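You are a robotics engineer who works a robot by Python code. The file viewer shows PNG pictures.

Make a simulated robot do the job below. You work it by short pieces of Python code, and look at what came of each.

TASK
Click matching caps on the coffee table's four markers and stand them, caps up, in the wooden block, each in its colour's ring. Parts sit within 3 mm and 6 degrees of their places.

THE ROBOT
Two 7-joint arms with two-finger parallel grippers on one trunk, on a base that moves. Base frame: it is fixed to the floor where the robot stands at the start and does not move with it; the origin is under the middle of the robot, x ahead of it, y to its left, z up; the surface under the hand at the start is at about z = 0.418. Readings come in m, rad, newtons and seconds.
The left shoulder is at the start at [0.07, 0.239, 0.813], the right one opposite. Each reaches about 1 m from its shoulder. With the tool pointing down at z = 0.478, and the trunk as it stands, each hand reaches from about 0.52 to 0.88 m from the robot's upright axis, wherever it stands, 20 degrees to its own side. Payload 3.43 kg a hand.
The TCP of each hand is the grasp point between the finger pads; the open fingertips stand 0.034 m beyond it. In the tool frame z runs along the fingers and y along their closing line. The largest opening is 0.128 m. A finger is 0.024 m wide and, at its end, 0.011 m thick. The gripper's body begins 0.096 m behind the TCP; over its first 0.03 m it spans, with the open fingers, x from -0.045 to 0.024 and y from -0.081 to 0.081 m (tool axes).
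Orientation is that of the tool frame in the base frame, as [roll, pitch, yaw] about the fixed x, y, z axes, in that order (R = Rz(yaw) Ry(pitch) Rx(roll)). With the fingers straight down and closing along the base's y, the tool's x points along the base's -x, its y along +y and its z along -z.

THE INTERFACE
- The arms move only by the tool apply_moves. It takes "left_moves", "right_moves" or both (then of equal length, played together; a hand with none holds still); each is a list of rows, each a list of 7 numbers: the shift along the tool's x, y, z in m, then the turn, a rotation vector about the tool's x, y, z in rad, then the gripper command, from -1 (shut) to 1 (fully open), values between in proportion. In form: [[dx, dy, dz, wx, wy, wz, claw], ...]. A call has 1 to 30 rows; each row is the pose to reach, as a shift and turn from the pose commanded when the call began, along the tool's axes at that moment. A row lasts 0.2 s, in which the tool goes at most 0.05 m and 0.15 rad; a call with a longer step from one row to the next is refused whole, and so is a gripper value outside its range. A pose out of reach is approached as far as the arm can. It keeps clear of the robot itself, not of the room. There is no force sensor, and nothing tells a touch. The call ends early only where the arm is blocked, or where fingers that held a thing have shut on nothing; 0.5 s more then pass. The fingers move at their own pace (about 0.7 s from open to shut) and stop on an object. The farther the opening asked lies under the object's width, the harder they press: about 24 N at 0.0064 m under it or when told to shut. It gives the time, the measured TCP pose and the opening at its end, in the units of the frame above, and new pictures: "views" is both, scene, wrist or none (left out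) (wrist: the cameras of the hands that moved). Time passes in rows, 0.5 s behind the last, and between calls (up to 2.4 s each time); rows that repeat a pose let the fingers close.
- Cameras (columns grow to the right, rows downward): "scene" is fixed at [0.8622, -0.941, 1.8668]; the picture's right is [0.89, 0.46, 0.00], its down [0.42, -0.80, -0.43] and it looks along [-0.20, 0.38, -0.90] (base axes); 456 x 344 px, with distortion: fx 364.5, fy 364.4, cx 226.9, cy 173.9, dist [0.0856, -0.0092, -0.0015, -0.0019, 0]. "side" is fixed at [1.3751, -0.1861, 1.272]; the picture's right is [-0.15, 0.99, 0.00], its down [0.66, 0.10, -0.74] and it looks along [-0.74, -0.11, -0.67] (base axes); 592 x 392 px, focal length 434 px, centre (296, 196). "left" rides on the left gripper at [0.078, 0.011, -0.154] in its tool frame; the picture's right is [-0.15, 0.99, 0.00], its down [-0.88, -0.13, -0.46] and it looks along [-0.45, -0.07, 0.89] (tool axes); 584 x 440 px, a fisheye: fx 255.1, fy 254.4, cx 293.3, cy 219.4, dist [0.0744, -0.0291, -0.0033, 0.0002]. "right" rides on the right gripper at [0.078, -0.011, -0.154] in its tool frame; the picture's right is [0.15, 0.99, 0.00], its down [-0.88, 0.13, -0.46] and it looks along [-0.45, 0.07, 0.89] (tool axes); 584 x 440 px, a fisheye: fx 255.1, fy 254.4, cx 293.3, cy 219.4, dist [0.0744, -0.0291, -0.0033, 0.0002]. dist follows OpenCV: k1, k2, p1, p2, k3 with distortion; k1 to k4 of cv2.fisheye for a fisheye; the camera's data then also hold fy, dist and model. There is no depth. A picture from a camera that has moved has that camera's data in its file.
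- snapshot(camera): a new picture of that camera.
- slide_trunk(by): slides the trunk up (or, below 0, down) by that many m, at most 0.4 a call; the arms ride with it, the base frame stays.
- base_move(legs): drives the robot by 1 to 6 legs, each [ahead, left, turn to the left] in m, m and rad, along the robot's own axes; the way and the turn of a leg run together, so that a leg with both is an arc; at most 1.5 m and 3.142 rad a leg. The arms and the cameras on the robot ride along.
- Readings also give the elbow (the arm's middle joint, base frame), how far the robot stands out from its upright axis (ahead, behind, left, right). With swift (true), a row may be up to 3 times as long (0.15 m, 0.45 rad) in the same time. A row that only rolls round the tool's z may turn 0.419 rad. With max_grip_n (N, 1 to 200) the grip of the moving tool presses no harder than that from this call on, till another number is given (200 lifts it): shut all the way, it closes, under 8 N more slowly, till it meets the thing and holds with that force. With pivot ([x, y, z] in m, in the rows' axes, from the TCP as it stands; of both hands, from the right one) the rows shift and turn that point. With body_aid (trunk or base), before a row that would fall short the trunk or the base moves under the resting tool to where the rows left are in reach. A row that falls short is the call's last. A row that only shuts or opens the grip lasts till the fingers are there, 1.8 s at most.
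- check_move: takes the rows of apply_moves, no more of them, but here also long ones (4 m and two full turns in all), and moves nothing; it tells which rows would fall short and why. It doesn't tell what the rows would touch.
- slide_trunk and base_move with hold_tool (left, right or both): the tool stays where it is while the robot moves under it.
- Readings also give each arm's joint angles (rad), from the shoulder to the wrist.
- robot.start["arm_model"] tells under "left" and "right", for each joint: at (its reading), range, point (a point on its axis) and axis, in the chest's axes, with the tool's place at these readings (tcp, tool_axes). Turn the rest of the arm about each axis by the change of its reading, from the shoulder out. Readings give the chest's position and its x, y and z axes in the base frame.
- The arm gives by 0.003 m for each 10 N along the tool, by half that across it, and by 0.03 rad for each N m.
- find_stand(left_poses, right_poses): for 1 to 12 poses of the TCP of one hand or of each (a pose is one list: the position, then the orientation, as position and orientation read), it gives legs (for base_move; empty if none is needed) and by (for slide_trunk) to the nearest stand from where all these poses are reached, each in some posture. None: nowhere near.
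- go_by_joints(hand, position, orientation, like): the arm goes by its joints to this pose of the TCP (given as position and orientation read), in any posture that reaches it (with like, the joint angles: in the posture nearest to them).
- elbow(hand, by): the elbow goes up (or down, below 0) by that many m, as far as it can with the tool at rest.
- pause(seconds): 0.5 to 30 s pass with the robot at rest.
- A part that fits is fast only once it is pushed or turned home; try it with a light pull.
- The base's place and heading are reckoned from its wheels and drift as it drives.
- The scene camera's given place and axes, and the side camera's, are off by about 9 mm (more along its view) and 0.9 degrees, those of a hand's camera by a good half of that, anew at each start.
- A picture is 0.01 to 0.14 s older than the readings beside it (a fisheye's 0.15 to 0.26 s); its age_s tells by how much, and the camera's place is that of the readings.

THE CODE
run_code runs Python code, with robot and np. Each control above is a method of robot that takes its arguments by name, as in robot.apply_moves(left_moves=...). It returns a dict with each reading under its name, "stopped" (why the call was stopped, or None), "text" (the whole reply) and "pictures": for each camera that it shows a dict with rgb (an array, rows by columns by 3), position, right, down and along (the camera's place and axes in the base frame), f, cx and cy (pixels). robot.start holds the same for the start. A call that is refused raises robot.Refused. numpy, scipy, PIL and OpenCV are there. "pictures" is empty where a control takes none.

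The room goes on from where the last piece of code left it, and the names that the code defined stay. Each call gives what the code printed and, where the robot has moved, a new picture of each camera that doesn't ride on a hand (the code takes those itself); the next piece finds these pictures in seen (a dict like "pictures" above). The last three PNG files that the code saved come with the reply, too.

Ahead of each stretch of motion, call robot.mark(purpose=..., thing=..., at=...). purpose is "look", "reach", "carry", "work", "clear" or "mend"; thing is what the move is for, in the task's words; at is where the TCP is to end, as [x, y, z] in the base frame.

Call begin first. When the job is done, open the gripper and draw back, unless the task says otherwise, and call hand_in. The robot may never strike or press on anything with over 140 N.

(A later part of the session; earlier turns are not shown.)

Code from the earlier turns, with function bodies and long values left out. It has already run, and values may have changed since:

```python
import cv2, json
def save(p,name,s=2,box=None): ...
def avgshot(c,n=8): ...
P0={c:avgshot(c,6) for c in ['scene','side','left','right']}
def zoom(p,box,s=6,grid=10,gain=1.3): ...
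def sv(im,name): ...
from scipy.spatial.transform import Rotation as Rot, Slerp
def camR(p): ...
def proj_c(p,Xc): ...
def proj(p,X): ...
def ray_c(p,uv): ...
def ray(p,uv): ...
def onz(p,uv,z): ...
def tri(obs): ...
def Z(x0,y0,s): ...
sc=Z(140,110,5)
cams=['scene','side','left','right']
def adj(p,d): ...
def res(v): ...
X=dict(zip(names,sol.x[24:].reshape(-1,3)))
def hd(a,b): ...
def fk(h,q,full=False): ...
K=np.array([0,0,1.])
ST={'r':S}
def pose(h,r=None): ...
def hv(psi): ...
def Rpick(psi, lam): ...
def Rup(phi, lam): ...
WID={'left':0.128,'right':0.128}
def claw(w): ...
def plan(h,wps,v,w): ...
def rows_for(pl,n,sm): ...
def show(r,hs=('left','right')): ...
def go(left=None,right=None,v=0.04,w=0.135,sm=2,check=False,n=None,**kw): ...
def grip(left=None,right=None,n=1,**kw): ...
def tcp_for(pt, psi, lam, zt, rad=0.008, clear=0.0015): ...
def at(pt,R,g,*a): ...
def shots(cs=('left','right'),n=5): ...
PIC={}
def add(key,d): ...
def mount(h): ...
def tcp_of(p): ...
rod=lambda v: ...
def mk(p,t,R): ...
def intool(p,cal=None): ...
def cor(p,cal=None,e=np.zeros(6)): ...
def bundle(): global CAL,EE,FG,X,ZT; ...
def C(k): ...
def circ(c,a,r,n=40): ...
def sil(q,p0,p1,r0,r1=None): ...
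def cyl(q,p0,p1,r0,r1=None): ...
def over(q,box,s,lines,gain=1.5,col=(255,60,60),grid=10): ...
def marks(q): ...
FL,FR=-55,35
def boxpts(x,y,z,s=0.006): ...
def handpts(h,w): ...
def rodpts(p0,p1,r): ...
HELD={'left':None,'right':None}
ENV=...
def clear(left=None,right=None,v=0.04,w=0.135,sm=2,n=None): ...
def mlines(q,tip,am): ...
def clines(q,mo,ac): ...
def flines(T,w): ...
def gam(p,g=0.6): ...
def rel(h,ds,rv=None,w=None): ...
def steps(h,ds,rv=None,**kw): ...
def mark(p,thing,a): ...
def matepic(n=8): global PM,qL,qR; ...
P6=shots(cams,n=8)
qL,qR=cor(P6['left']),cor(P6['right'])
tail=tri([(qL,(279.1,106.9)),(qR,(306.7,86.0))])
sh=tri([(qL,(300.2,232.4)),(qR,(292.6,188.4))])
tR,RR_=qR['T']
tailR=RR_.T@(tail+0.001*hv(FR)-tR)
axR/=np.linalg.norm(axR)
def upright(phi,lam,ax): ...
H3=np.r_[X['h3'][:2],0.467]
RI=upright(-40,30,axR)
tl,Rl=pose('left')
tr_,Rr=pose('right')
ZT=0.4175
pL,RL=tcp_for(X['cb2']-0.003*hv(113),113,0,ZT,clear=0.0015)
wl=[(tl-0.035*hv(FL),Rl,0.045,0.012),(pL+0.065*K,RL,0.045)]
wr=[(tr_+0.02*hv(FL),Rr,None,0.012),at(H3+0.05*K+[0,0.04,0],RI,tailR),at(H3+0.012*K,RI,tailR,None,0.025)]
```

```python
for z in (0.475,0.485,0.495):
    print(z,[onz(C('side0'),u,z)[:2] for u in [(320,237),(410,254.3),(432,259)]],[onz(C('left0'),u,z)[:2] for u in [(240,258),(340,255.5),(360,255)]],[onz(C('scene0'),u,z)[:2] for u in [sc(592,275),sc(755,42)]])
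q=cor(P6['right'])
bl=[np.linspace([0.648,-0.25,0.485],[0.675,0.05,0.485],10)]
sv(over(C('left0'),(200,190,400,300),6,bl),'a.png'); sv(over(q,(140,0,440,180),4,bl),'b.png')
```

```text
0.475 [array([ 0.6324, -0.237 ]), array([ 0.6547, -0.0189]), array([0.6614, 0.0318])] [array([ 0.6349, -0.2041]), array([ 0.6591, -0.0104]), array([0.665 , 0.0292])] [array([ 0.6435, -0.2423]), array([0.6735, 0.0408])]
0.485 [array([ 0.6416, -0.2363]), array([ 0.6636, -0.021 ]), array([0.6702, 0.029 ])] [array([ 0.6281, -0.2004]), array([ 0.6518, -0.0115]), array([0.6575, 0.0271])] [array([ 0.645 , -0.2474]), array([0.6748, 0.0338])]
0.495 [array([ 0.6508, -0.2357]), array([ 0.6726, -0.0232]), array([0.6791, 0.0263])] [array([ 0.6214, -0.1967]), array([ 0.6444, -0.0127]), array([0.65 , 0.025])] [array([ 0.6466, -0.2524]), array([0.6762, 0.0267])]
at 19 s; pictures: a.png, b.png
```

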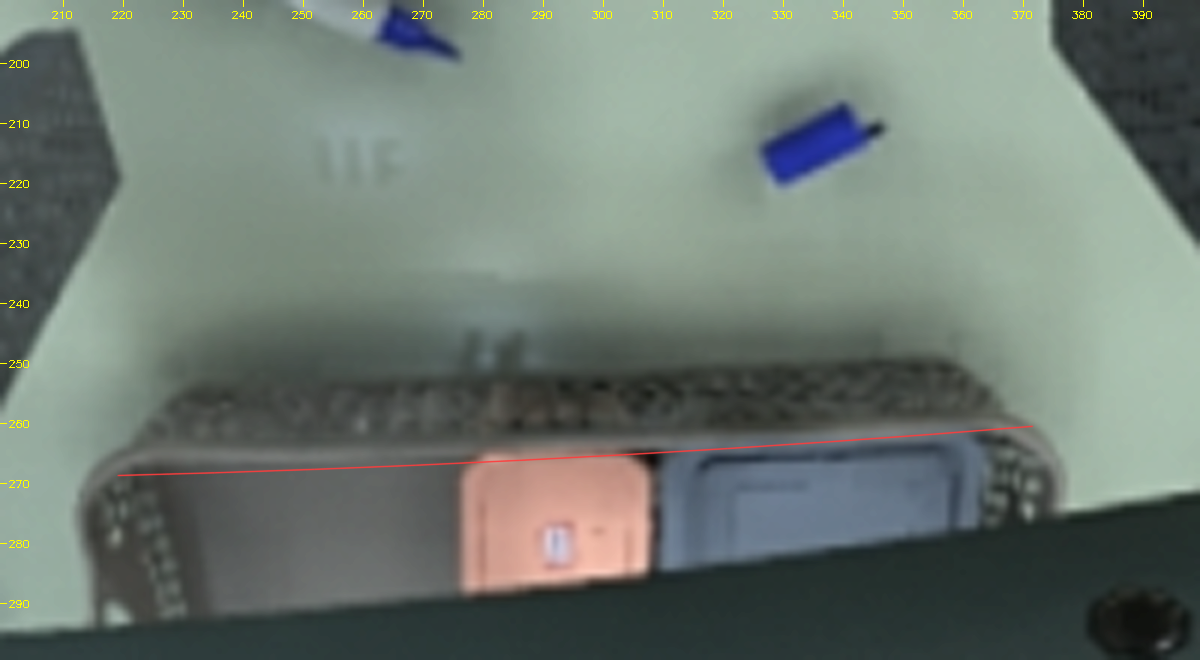

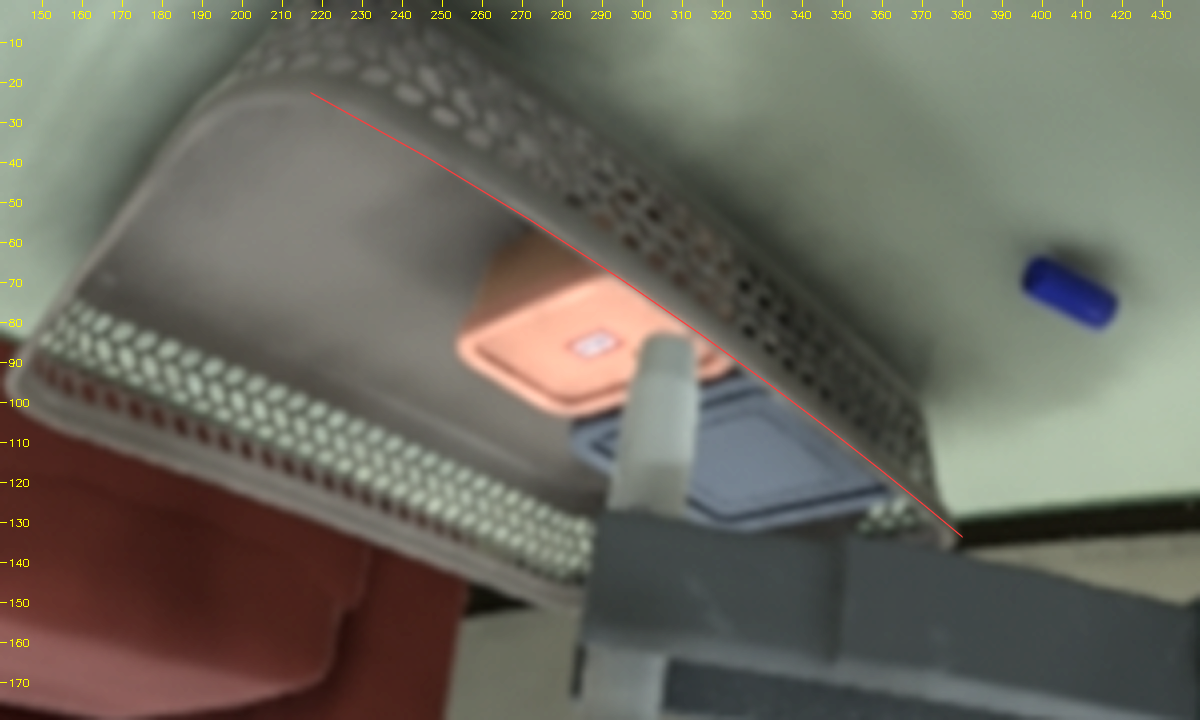

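```python
b=boxpts((0,0.27),(-0.055,0.35),(0.417,0.492),.01); ENV['basket']=b@rod([0,0,-0.095]).T+[0.640,-0.237,0]
tailR=RR_.T@(tail+0.0016*hv(FR)-tR)
wr=[(tr_+0.02*hv(FL),Rr,None,0.012),at(H3+0.05*K+[0,0.04,0],RI,tailR),at(H3+0.010*K,RI,tailR,None,0.025)]
o=clear(wl,wr)
mark('carry','capped blue marker to the blue ring of the wooden block',wr[-1][0])
r=go(wl,wr)
P7=shots(cams,n=8); qL,qR,qs,qc=[cor(P7[c]) for c in('left','right','side','scene')]
def rings(z=None): return [circ(np.r_[X[h][:2],z or X[h][2]],K,r) for h in('h1','h2','h3','h4') for r in(0.0087,0.0195)]
t,R=qR['T']; tl_=t+R@tailR; ax=R@axR
sv(over(qR,(180,0,440,240),5,[circ(tl_,ax,.0066)]+rings(),gain=1.3),'a.png')
sv(np.hstack([over(qs,(110,160,170,245),11,[circ(tl_,ax,.0066)]+rings()),over(qc,(170,210,230,295),11,[circ(tl_,ax,.0066)]+rings())]),'b.png')
sv(zoom(qL,(230,130,360,240),9),'c.png')
```

```text
left-basket [96, 97, 98, 97, 91, 82, 74, 65, 58, 51, 46, 42, 38, 33, 30, 30, 31, 31]
right-basket [46, 44, 41, 39, 37, 39, 67, 104, 143, 183, 223, 247, 263, 283, 299, 304, 308, 309]
right-block [390, 383, 371, 356, 338, 320, 297, 266, 226, 185, 146, 108, 75, 52, 43, 27, 15, 10]
hands [14, 18, 32, 67, 110, 155, 194, 225, 259, 295, 334, 362, 383, 393, 404, 415, 423, 426]
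left err mm [-0.2546 -0.5818  0.7   ] deg [-0.0883  0.0617 -0.1274]
right err mm [-4.5003 -2.2954 -0.0912] deg [ 0.0568  0.2571 -0.4793]
t 23.3 stopped None chest [0.0025, -0.0033, 0.8139]
  left [0.5936, -0.0112, 0.5187] [-3.14, 0.001, 1.97] w 0.0449 q [1.908, 0.096, -2.229, 1.613, 1.948, -0.969, 0.113] elb [0.4803, 0.2532, 0.9361]
  right [0.6017, -0.6973, 0.601] [-3.129, 1.044, 2.446] w 0.0175 q [1.129, 1.497, -1.351, 1.902, 0.386, -1.084, 1.517] elb [0.1304, -0.664, 0.7914]
at 23 s; pictures: scene, side, a.png, b.png, c.png
```

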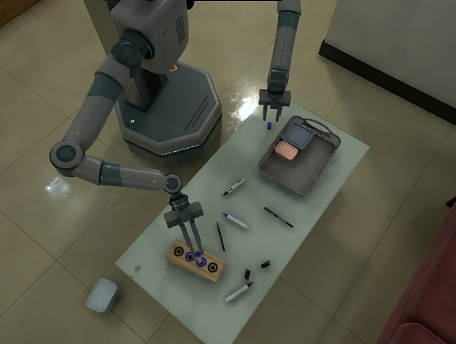

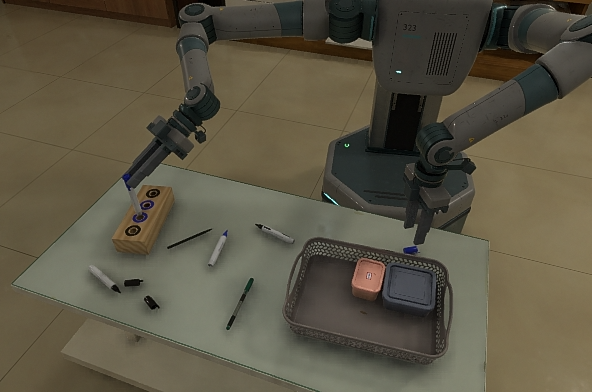

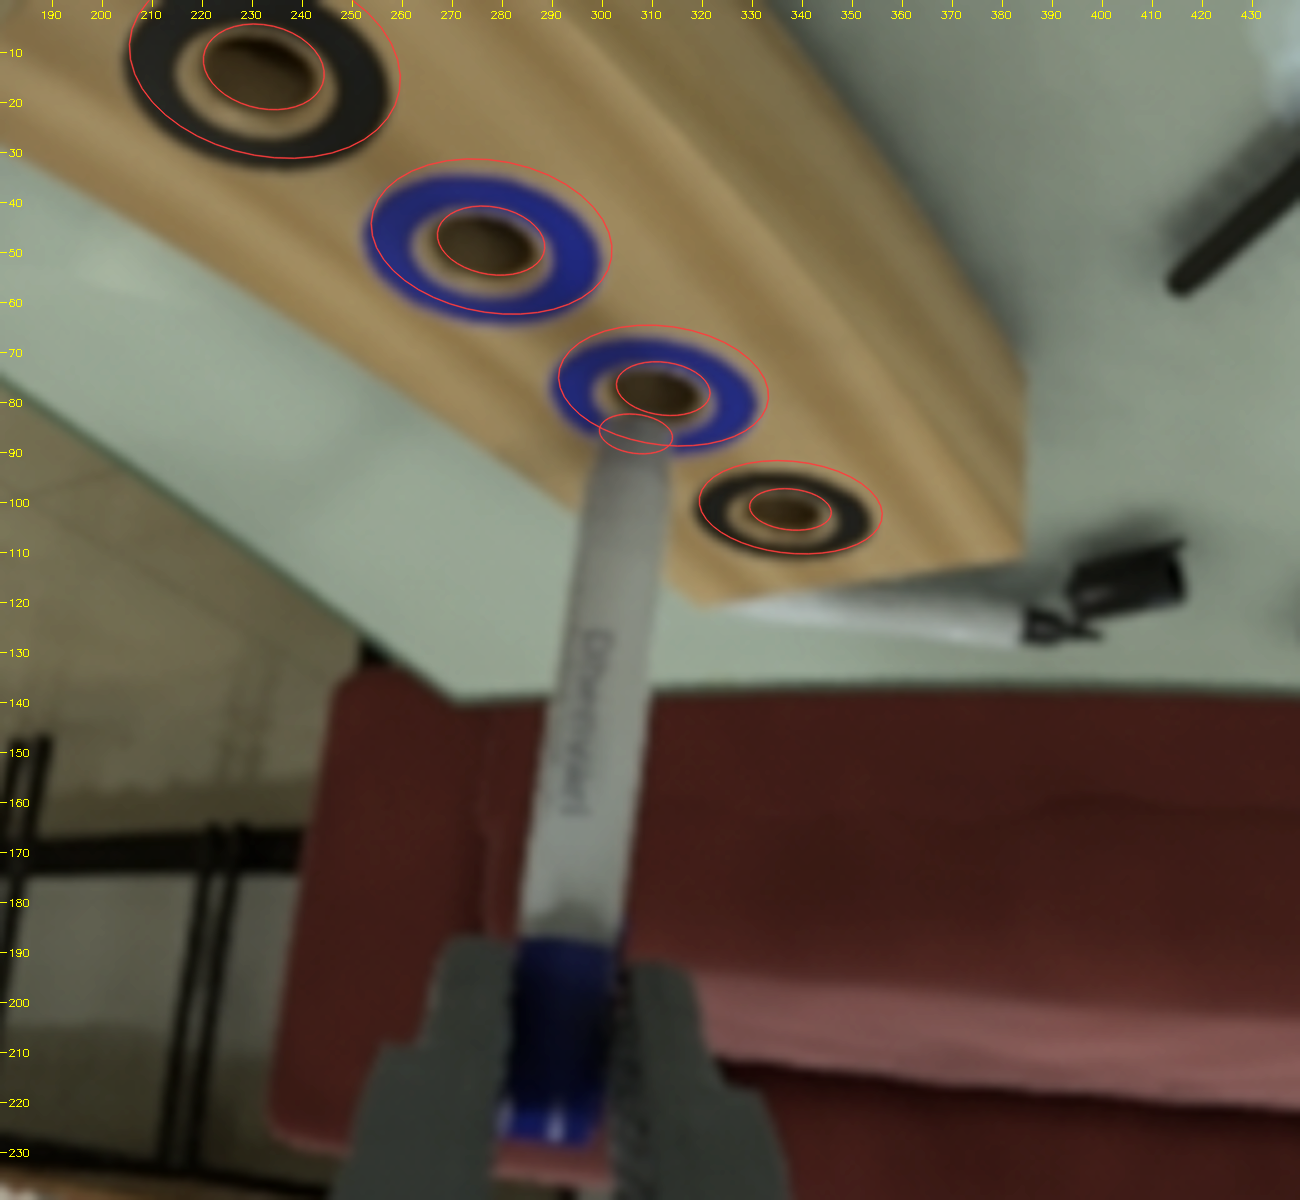

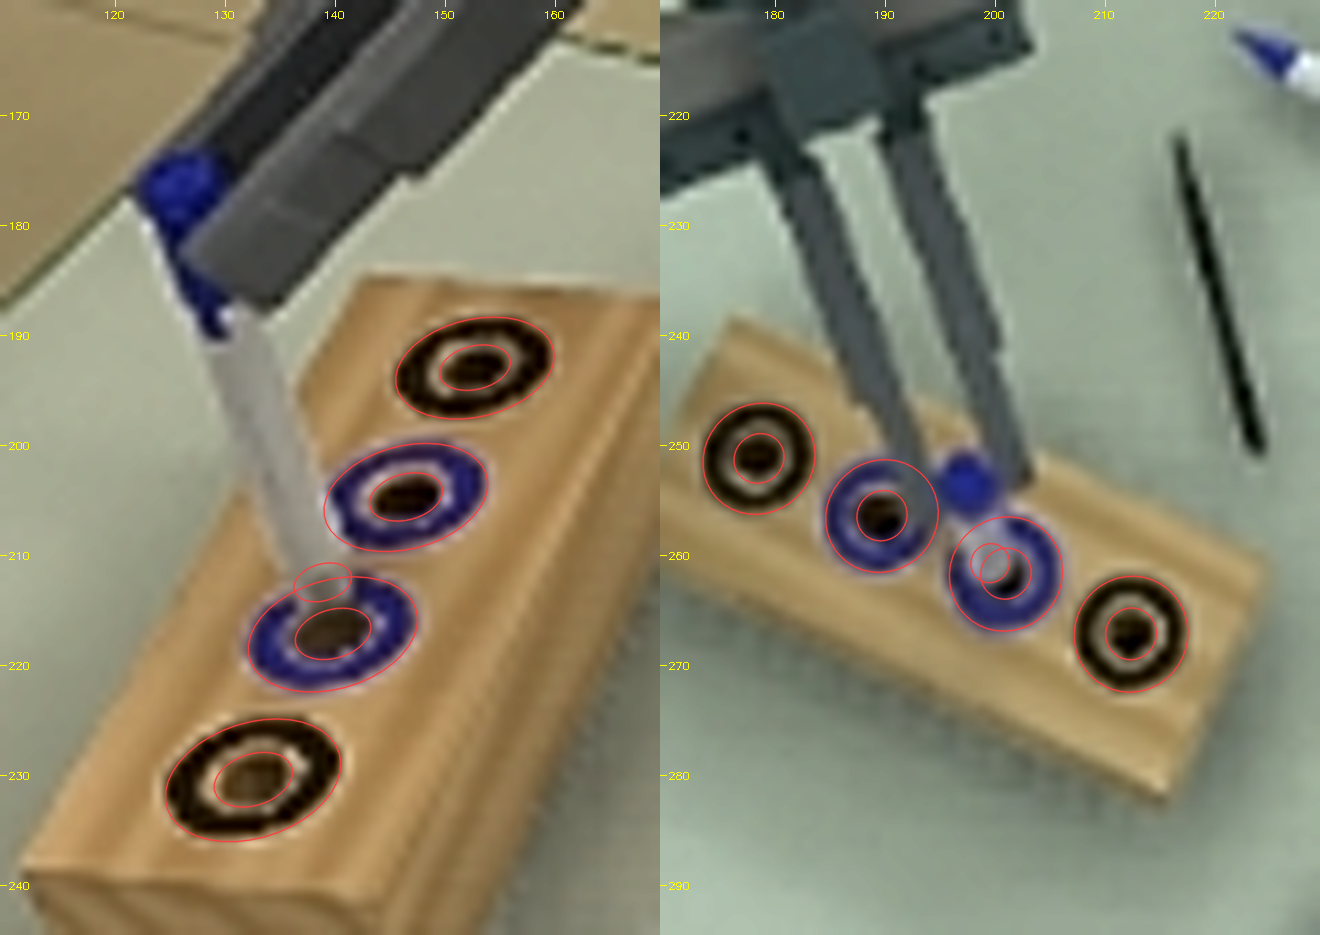

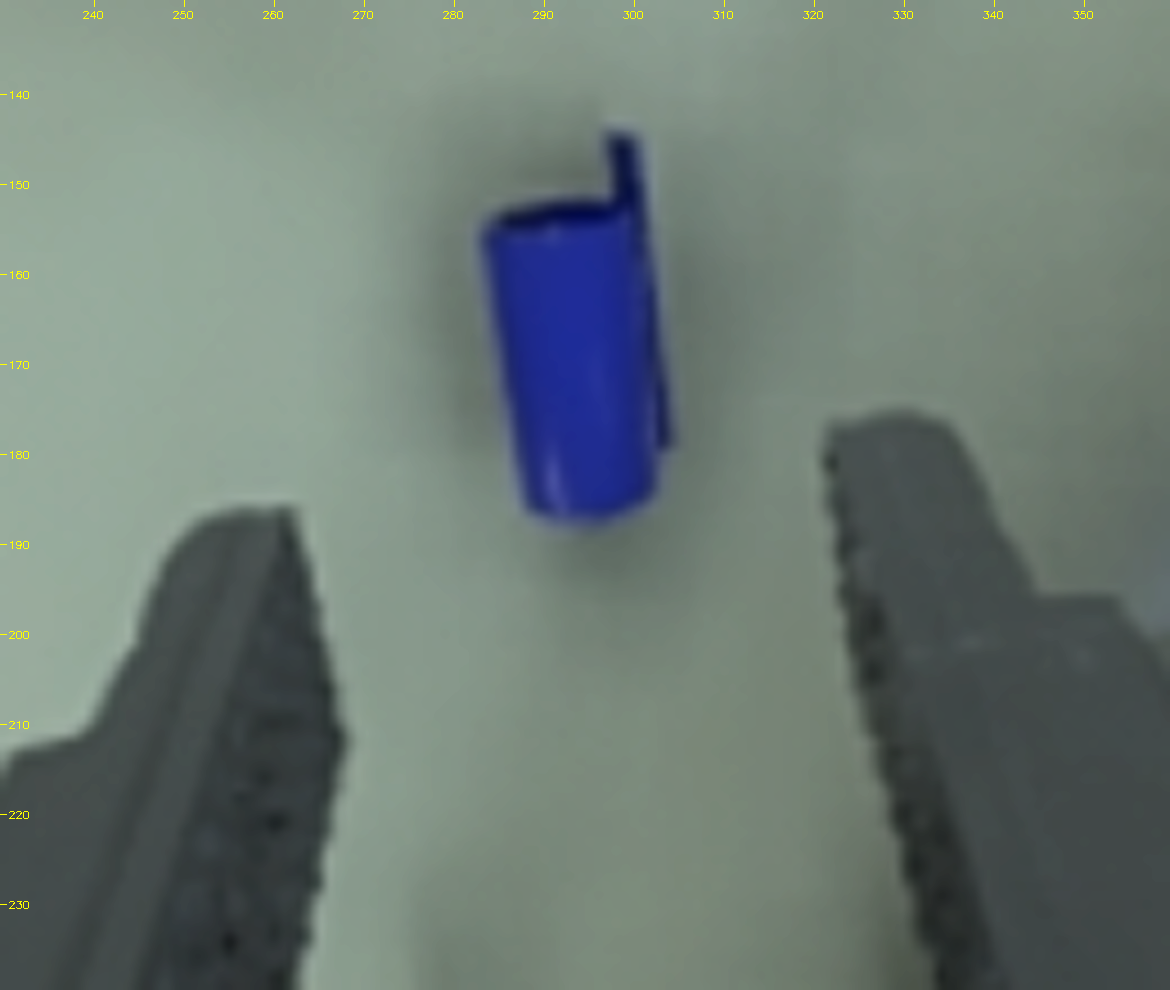

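```python
PIC['right7']=P7['right']; PIC['left7']=P7['left']; z5=Z(180,0,5); z9=Z(230,130,9)
add('right7',dict(h2=z5(482,249),h3=z5(653,396),h4=z5(782,515),pend=z5(1176,290),K2tip=z5(1104,635),bc2=z5(1026,557),bc3=z5(702,609)))
add('left7',dict(cb2=z9(574,358)))
import io,contextlib
def quiet(f,*a,**k):
    s=io.StringIO()
    with contextlib.redirect_stdout(s): f(*a,**k)
    print('\n'.join(l for l in s.getvalue().split('\n') if not l.startswith('  f')))
quiet(bundle)
for n in ['h1','h2','h3','h4','cb2','B1tip']: print(n,X[n])
qR=C('right7'); t,R=qR['T']; tl_=t+R@tailR; ax=R@axR
print('tail',tl_,'ax',ax,proj(qR,tl_),'hole-tail',(X['h3']-tl_)*1000, 'hole on z',onz(qR,z5(653,396),X['h3'][2]))
qs=cor(P7['side']); print(proj(qs,tl_),proj(qs,tl_-0.13*ax),'seen cap top',Z(110,160,11)(182,180)); qc=cor(P7['scene']); print(proj(qc,tl_-0.13*ax),Z(110,210,11)(967,482))
q=C('left7'); c=[onz(q,z9(*u),0.4255) for u in [(479,232),(624,211),(522,505),(659,486)]]
print(hd(c[2],c[0]),hd(c[3],c[1]),np.linalg.norm(c[0]-c[1]),np.linalg.norm(c[2]-c[3]),np.mean(c,0))
```

```text
scene0 0.34 [('gtop', [-0.9, -0.3]), ('bc2', [-0.2, -1.1])]
side0 0.26 [('K1tail', [-0.2, -0.9]), ('tc2', [-1.1, -0.3])]
left0 0.33 []
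left1 0.26 [('K1tail', [0.0, 1.0])]
right0 0.32 [('tc2', [1.0, 0.4])]
right1 0.3 [('K1tail', [1.0, 0.1])]
left2 0.25 [('gtop', [-0.0, 1.1])]
right2 0.18 []
right7 0.1 []
left7 0.18 []
{'scene': array([-0.0039, -0.0022,  0.0058,  0.0094,  0.0008,  0.0079]), 'side': array([-0.0001, -0.0056,  0.0106, -0.0018, -0.0009, -0.0047]), 'left': array([-0.0041, -0.0012,  0.0007, -0.0017, -0.0051,  0.0082]), 'right': array([ 0.0048,  0.0011, -0.0057, -0.0006, -0.0009,  0.0018])}
{'left0': array([ 0.0003,  0.0008, -0.    , -0.0006, -0.0003, -0.0004]), 'left1': array([ 0.0001, -0.0004, -0.0003,  0.0019,  0.0001,  0.0001]), 'right0': array([ 0.0001, -0.0002,  0.0001,  0.0002, -0.0002, -0.    ]), 'right1': array([ 0.    , -0.0004, -0.0003,  0.0006, -0.0007, -0.0005]), 'left2': array([-0.0002,  0.0002,  0.0004, -0.0005,  0.0001,  0.0001]), 'right2': array([-0.0011, -0.0001,  0.0008, -0.0015,  0.0004,  0.0001]), 'right7': array([ 0.0002,  0.0004, -0.0003, -0.0001,  0.0002,  0.0004]), 'left7': array([ 0.0001, -0.    ,  0.    , -0.    , -0.    ,  0.    ])}
[-0.0004  0.0006 -0.0004  0.0041  0.0044]
sd
[0.0005 0.0004 0.0008 0.0021 0.0017 0.0013 0.0005 0.0004 0.0007 0.0017 0.0014 0.0013]
[0.0001 0.0002 0.0007 0.0011 0.0008]
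ZT
0.41607823632275254

h1 [ 0.5291 -0.7171  0.4664]
h2 [ 0.5773 -0.7149  0.4664]
h3 [ 0.6253 -0.7131  0.4664]
h4 [ 0.6733 -0.7113  0.4664]
cb2 [ 0.592  -0.0079  0.4245]
B1tip [ 0.5958 -0.4898  0.4248]
tail [ 0.6218 -0.7137  0.4775] ax [-0.0043  0.0015 -1.    ] [[306.3538  86.6511]] hole-tail [  3.4723   0.6105 -11.0472] hole on z [ 0.6252 -0.7133  0.4664]
[[139.0031 213.0656]] [[125.9349 174.5331]] seen cap top (126.04545454545455, 175.86363636363637)
[[197.3116 252.3847]] (197.4090909090909, 253.3181818181818)
(np.float64(111.8), np.float64(0.032)) (np.float64(111.5), np.float64(0.032)) 0.015881553746269195 0.015683597758282986 [ 0.5915 -0.008   0.4255]
at 23 s; pictures: none, as the robot has not moved
```

```python
cb2=np.mean(c,0)
d=np.array([0.0034,0.0004,0])
mark('carry','capped blue marker into the blue ring',pose('right')[0]+d-0.020*K)
r=steps('right',[0.7*d-0.003*K,d-0.008*K,d-0.014*K,d-0.020*K])
def inspic(box=(230,50,370,240)):
    global PI,qR
    PI=shots(('right','side','scene'),n=6); qR=cor(PI['right']); t,R=qR['T']; tl_=t+R@tailR; print('tail',tl_,R@axR)
    sv(over(qR,box,6,[],gain=1.4),'a.png')
inspic()
```

```text
left moved [ 0.1 -0.3  0.1] rot [ 0.0487 -0.1154  0.0001] w 0.0449
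right moved [  5.8   1.4 -19.8] rot [-0.0954 -0.0696  0.065 ] w 0.0175
t 24.5 None
tail [ 0.6266 -0.7136  0.4579] [-0.0042 -0.0009 -1.    ]
at 25 s; pictures: scene, side, a.png
```

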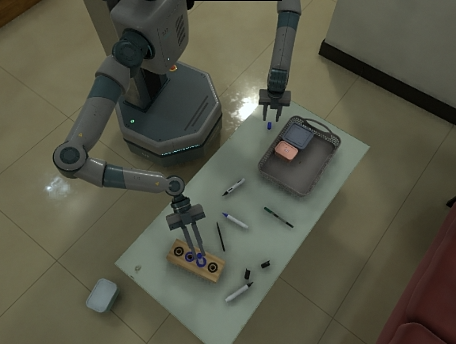

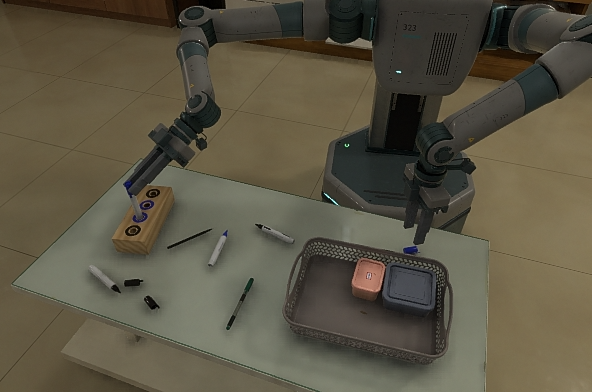

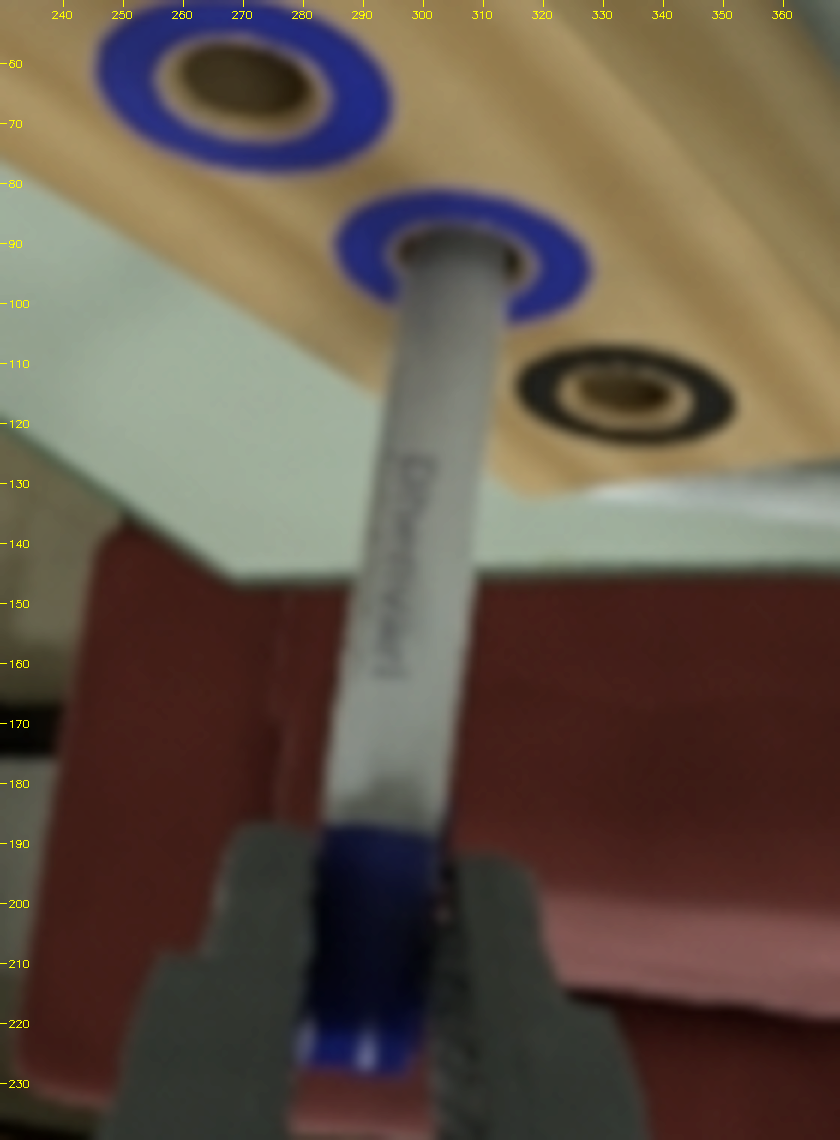

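```python
z6=Z(230,50,6); print('ring now',onz(qR,z6(464,256),0.4664))
d=np.array([-0.0003,0.0003,0])
mark('carry','capped blue marker into the blue ring',pose('right')[0]+d-0.029*K)
r=steps('right',[d-0.006*K,d-0.014*K,d-0.021*K,d-0.026*K,d-0.029*K])
inspic()
```

```text
ring now [ 0.6239 -0.7101  0.4664]
left moved [0.  0.1 0. ] rot [0. 0. 0.] w 0.0449
right moved [  0.4  -0.3 -28.8] rot [ 0.0587  0.0257 -0.0077] w 0.0175
t 26.0 None
tail [ 0.6269 -0.7131  0.4296] [-0.0037  0.0005 -1.    ]
at 26 s; pictures: scene, side, a.png
```

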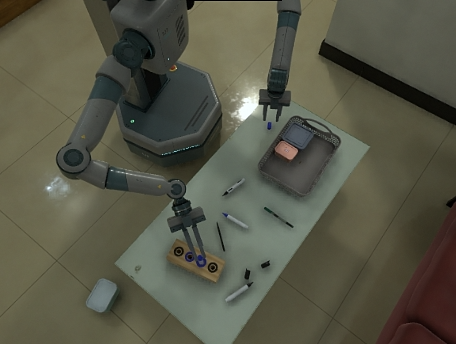

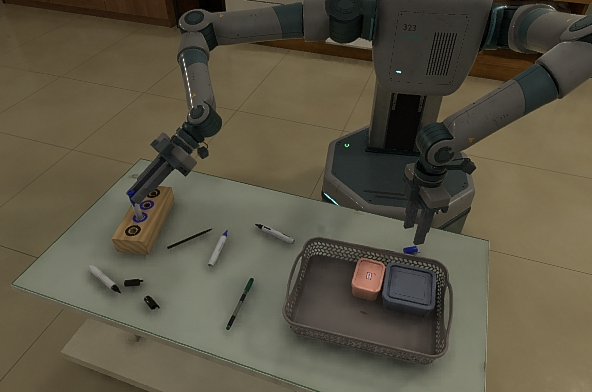

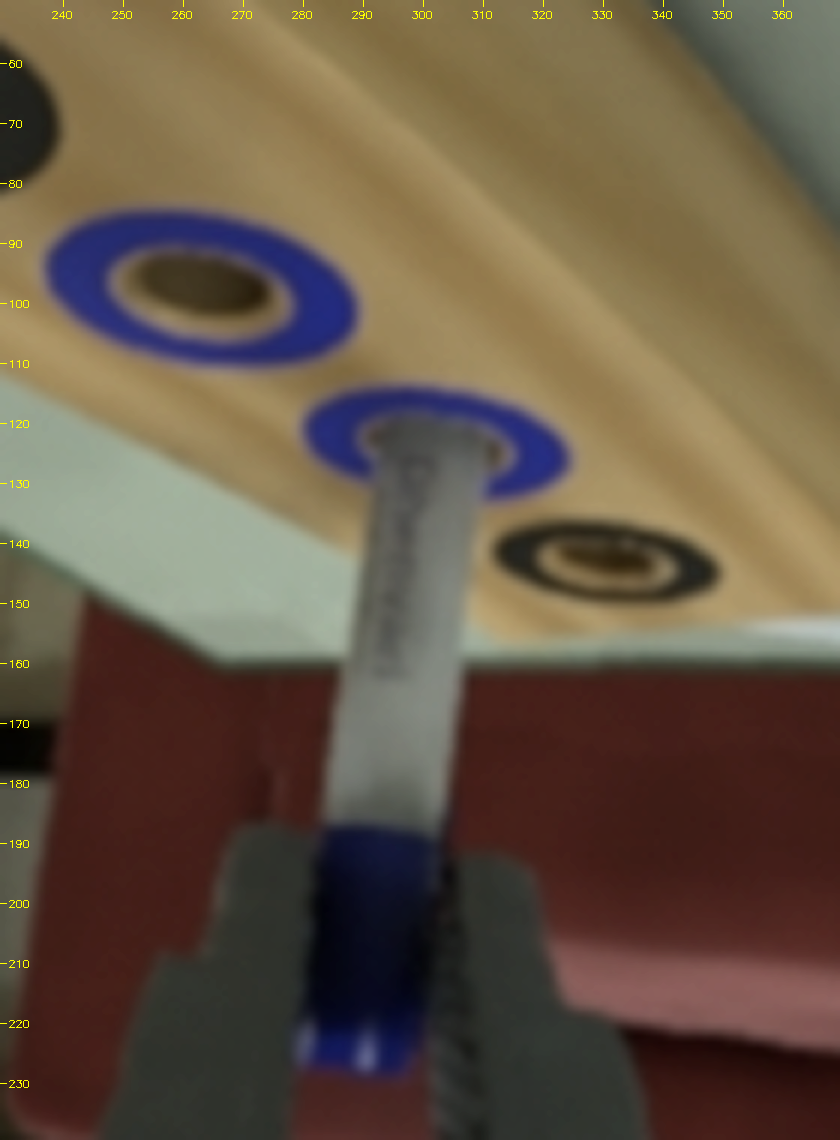

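```python
print('ring now',onz(qR,z6(438,443),0.4664),onz(qR,z6(202,288),0.4664),onz(qR,z6(607,562),0.4664))
mark('carry','capped blue marker to the bottom of its hole',pose('right')[0]-0.007*K)
r=steps('right',[-0.004*K,-0.007*K])
inspic()
def shift(a,b,box):
    x0,y0,x1,y1=box; g=lambda p:np.float32(p['rgbf'][y0:y1,x0:x1].mean(2))
    return cv2.findTransformECC(g(a),g(b),np.eye(2,3,dtype=np.float32),cv2.MOTION_TRANSLATION,(3,200,1e-6),None,1)[1][:,2]
print('block shift px',shift(P0['side'],PI['side'],(108,226,152,256)),shift(P0['scene'],PI['scene'],(207,255,228,286)))
```

```text
ring now [ 0.6288 -0.7132  0.4664] [ 0.5801 -0.7152  0.4664] [ 0.6774 -0.7116  0.4664]
left moved [-0.4  0.4  0.4] rot [0. 0. 0.] w 0.0449
right moved [-2.6 -0.2 -0.9] rot [-0.2367 -0.5491  0.0117] w 0.0175
t 26.6 None
tail [ 0.6265 -0.714   0.4287] [ 0.0044 -0.0044 -1.    ]
block shift px [0.0542 0.0195] [-0.0095 -0.0103]
at 27 s; pictures: scene, side, a.png
```

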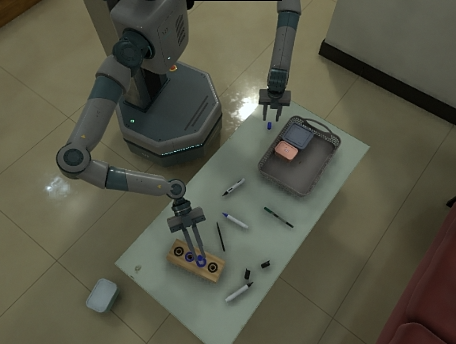

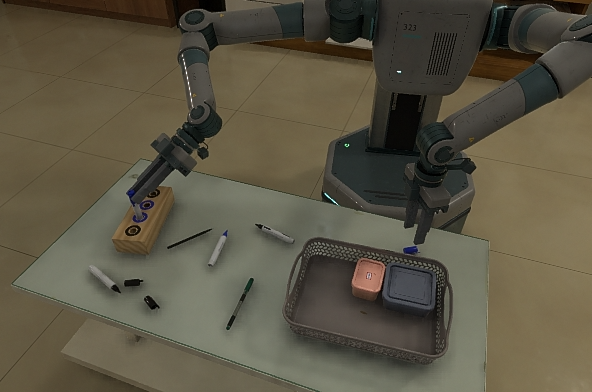

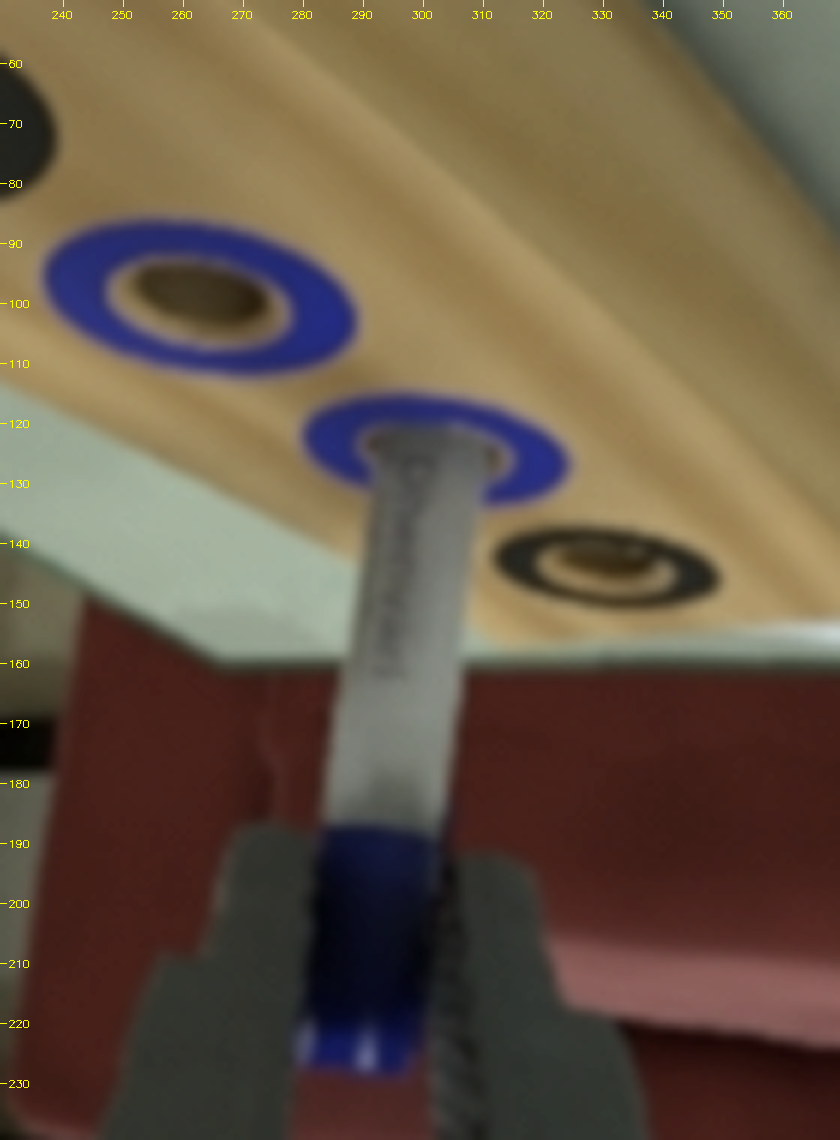

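```python
ENV['m3']=rodpts(np.r_[X['h3'][:2],0.467],np.r_[X['h3'][:2],0.560],.009)
mark('clear','let go of the first blue marker',pose('right')[0])
t,R=pose('right'); d=R.T@(0.0055*K)
r=robot.apply_moves(right_moves=[[*d,0,0,0,-1],[*d,0,0,0,claw(0.04)]]); ST['r']=r; WID['right']=0.04; show(r,['right']); HELD['right']=None
q=C('right1'); print(hd(X['B1tip'],X['B1tail']))
psiR=-4.0
pR,RR=tcp_for(X['B1tip']+0.052*hv(psiR),psiR,30,ZT,clear=0.001)
psiL=111.7
pL,RL=tcp_for(cb2-0.004*hv(psiL)+0.0008*hv(psiL-90),psiL,0,ZT,clear=0.001)
t,R=pose('right')
t1=t-0.025*R[:,2]+0.02*K; hov=pR+0.06*K-0.012*hv(psiR)
wr=[(t1,R,0.045,0.025),(0.5*(t1+hov)+0.02*K,Rpick(248,-15)),(hov,RR)]
wl=[(pL+0.03*K,RL,0.038),(pL,RL,0.034)]
go(wl,wr,check=True,w=0.148,sm=1.5); o=clear(wl,wr,w=0.148,sm=1.5)
```

```text
t 27.3 stopped None chest [0.0033, -0.0019, 0.8133]
  right [0.6069, -0.6971, 0.5511] [-3.122, 1.043, 2.452] w 0.0396 q [1.044, 1.452, -1.381, 1.85, 0.284, -1.04, 1.62] elb [0.1449, -0.6589, 0.7768]
(np.float64(-4.0), np.float64(0.1253))
Traceback (most recent call last):
  File "code32", line 15, in <module>
    go(wl,wr,check=True,w=0.148,sm=1.5); o=clear(wl,wr,w=0.148,sm=1.5)
    ~~^^^^^^^^^^^^^^^^^^^^^^^^^^^^^^^^^
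  File "code6", line 49, in go
    print(n,'rows:',robot.check_move(**args)['text']); return
                    ~~~~~~~~~~~~~~~~^^^^^^^^
Refused: the rows must be a list of 1 to 30 entries
at 27 s; pictures: scene, side
```

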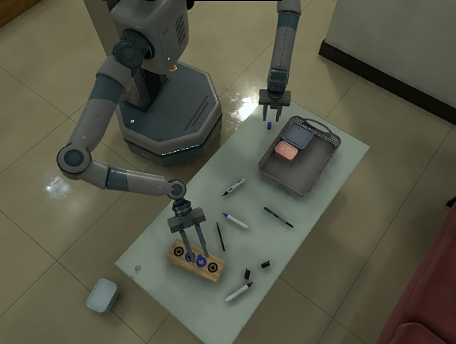

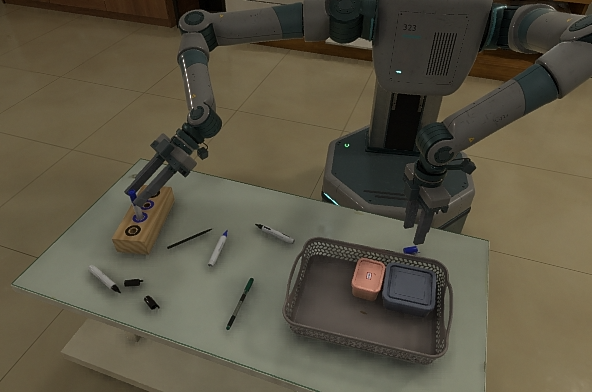

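```python
rv=Rot.from_matrix(RR@R.T).as_rotvec(); an=np.linalg.norm(rv); print(np.degrees(an),rv/an)
wr_s=[(t1,R,0.045,0.025),(0.5*(t1+hov)+0.02*K,rod(rv/2)@R),(hov,RR)]
wr_l=[(t1,R,0.045,0.025),(0.5*(t1+hov)+0.02*K,rod(rv/an*(an-2*np.pi)/2)@R),(hov,RR)]
tipR=RR.T@(np.r_[X['B1tip'][:2],0.426]-pR); print(tipR)
J=np.array([0.615,-0.17,0.655])
for wr in(wr_s,wr_l):
    go(wl,wr,check=True,w=0.146,sm=1.5); o=clear(wl,wr,w=0.146,sm=1.5)
    go(None,wr+[(pR,RR),(pR+0.06*K,RR),at(J,Rup(35,30),tipR)],check=True,w=0.35,v=0.1,sm=1)
```

```text
154.76136619908308 [ 0.668  -0.277  -0.6907]
[-0.0491  0.      0.0023]
22 rows: every row is in reach
left-table [67, 64, 60, 57, 54, 50, 47, 44, 41, 37, 34, 31, 27, 24, 21, 17, 14, 11, 8, 4, 1, 0]
left-basket [32, 32, 31, 30, 28, 27, 26, 26, 26, 26, 27, 27, 27, 27, 27, 28, 28, 28, 28, 28, 29, 29]
right-m3 [12, 15, 19, 19, 24, 32, 42, 53, 62, 70, 77, 84, 91, 99, 108, 117, 127, 136, 141, 144, 146, 146]
20 rows: every row is in reach
28 rows: every row is in reach
left-table [67, 65, 62, 60, 57, 54, 52, 49, 47, 44, 42, 39, 37, 34, 31, 29, 26, 24, 21, 19, 16, 14, 11, 8, 6, 3, 1, 0]
left-basket [32, 32, 32, 31, 30, 28, 27, 27, 26, 26, 26, 26, 26, 27, 27, 27, 27, 27, 27, 28, 28, 28, 28, 28, 28, 29, 29, 29]
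right-m3 [12, 15, 18, 15, 16, 17, 18, 24, 32, 42, 53, 65, 77, 90, 102, 113, 118, 122, 126, 128, 131, 131, 127, 126, 128, 133, 142, 146]
22 rows: every row is in reach
at 27 s; pictures: scene, side
```

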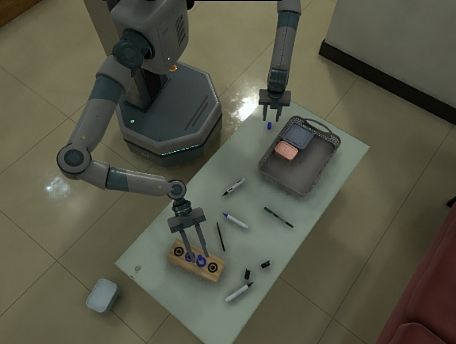

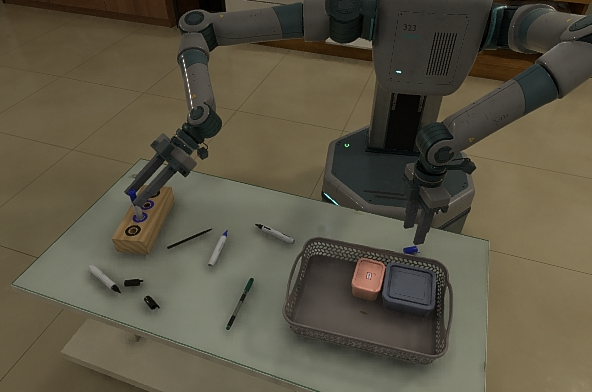

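```python
mark('reach','second blue marker (right hand) and its cap (left hand)',pR)
r=go(wl,wr_l,w=0.146,sm=1.5)
P8=shots(cams,n=6); qL,qR=cor(P8['left']),cor(P8['right'])
sv(zoom(qR,(0,0,584,320),3,grid=20,gain=1.4),'a.png')
sv(np.hstack([over(qL,(250,110,340,280),7,clines(qL,cb2+0.016*hv(psiL),hv(psiL))),over(qR,(250,110,340,280),7,mlines(qR,X['B1tip'],hv(psiR)))]),'c.png')
```

```text
left err mm [ 0.9331 -0.0522  1.6218] deg [0.2532 0.1382 0.3133]
right err mm [-1.3396  1.9708  0.4769] deg [ 0.2473 -0.442   0.3224]
t 33.3 stopped None chest [0.0033, -0.0016, 0.8132]
  left [0.5947, -0.0115, 0.4527] [-3.141, -0.005, 1.955] w 0.036 q [1.742, 0.11, -2.176, 1.562, 1.778, -0.997, 0.15] elb [0.4951, 0.2597, 0.8698]
  right [0.6237, -0.4899, 0.513] [-3.136, -0.531, -0.067] w 0.0435 q [1.302, 1.302, -1.504, 1.897, 1.061, -1.011, -2.334] elb [0.2107, -0.6463, 0.7781]
at 33 s; pictures: scene, side, a.png, c.png
```

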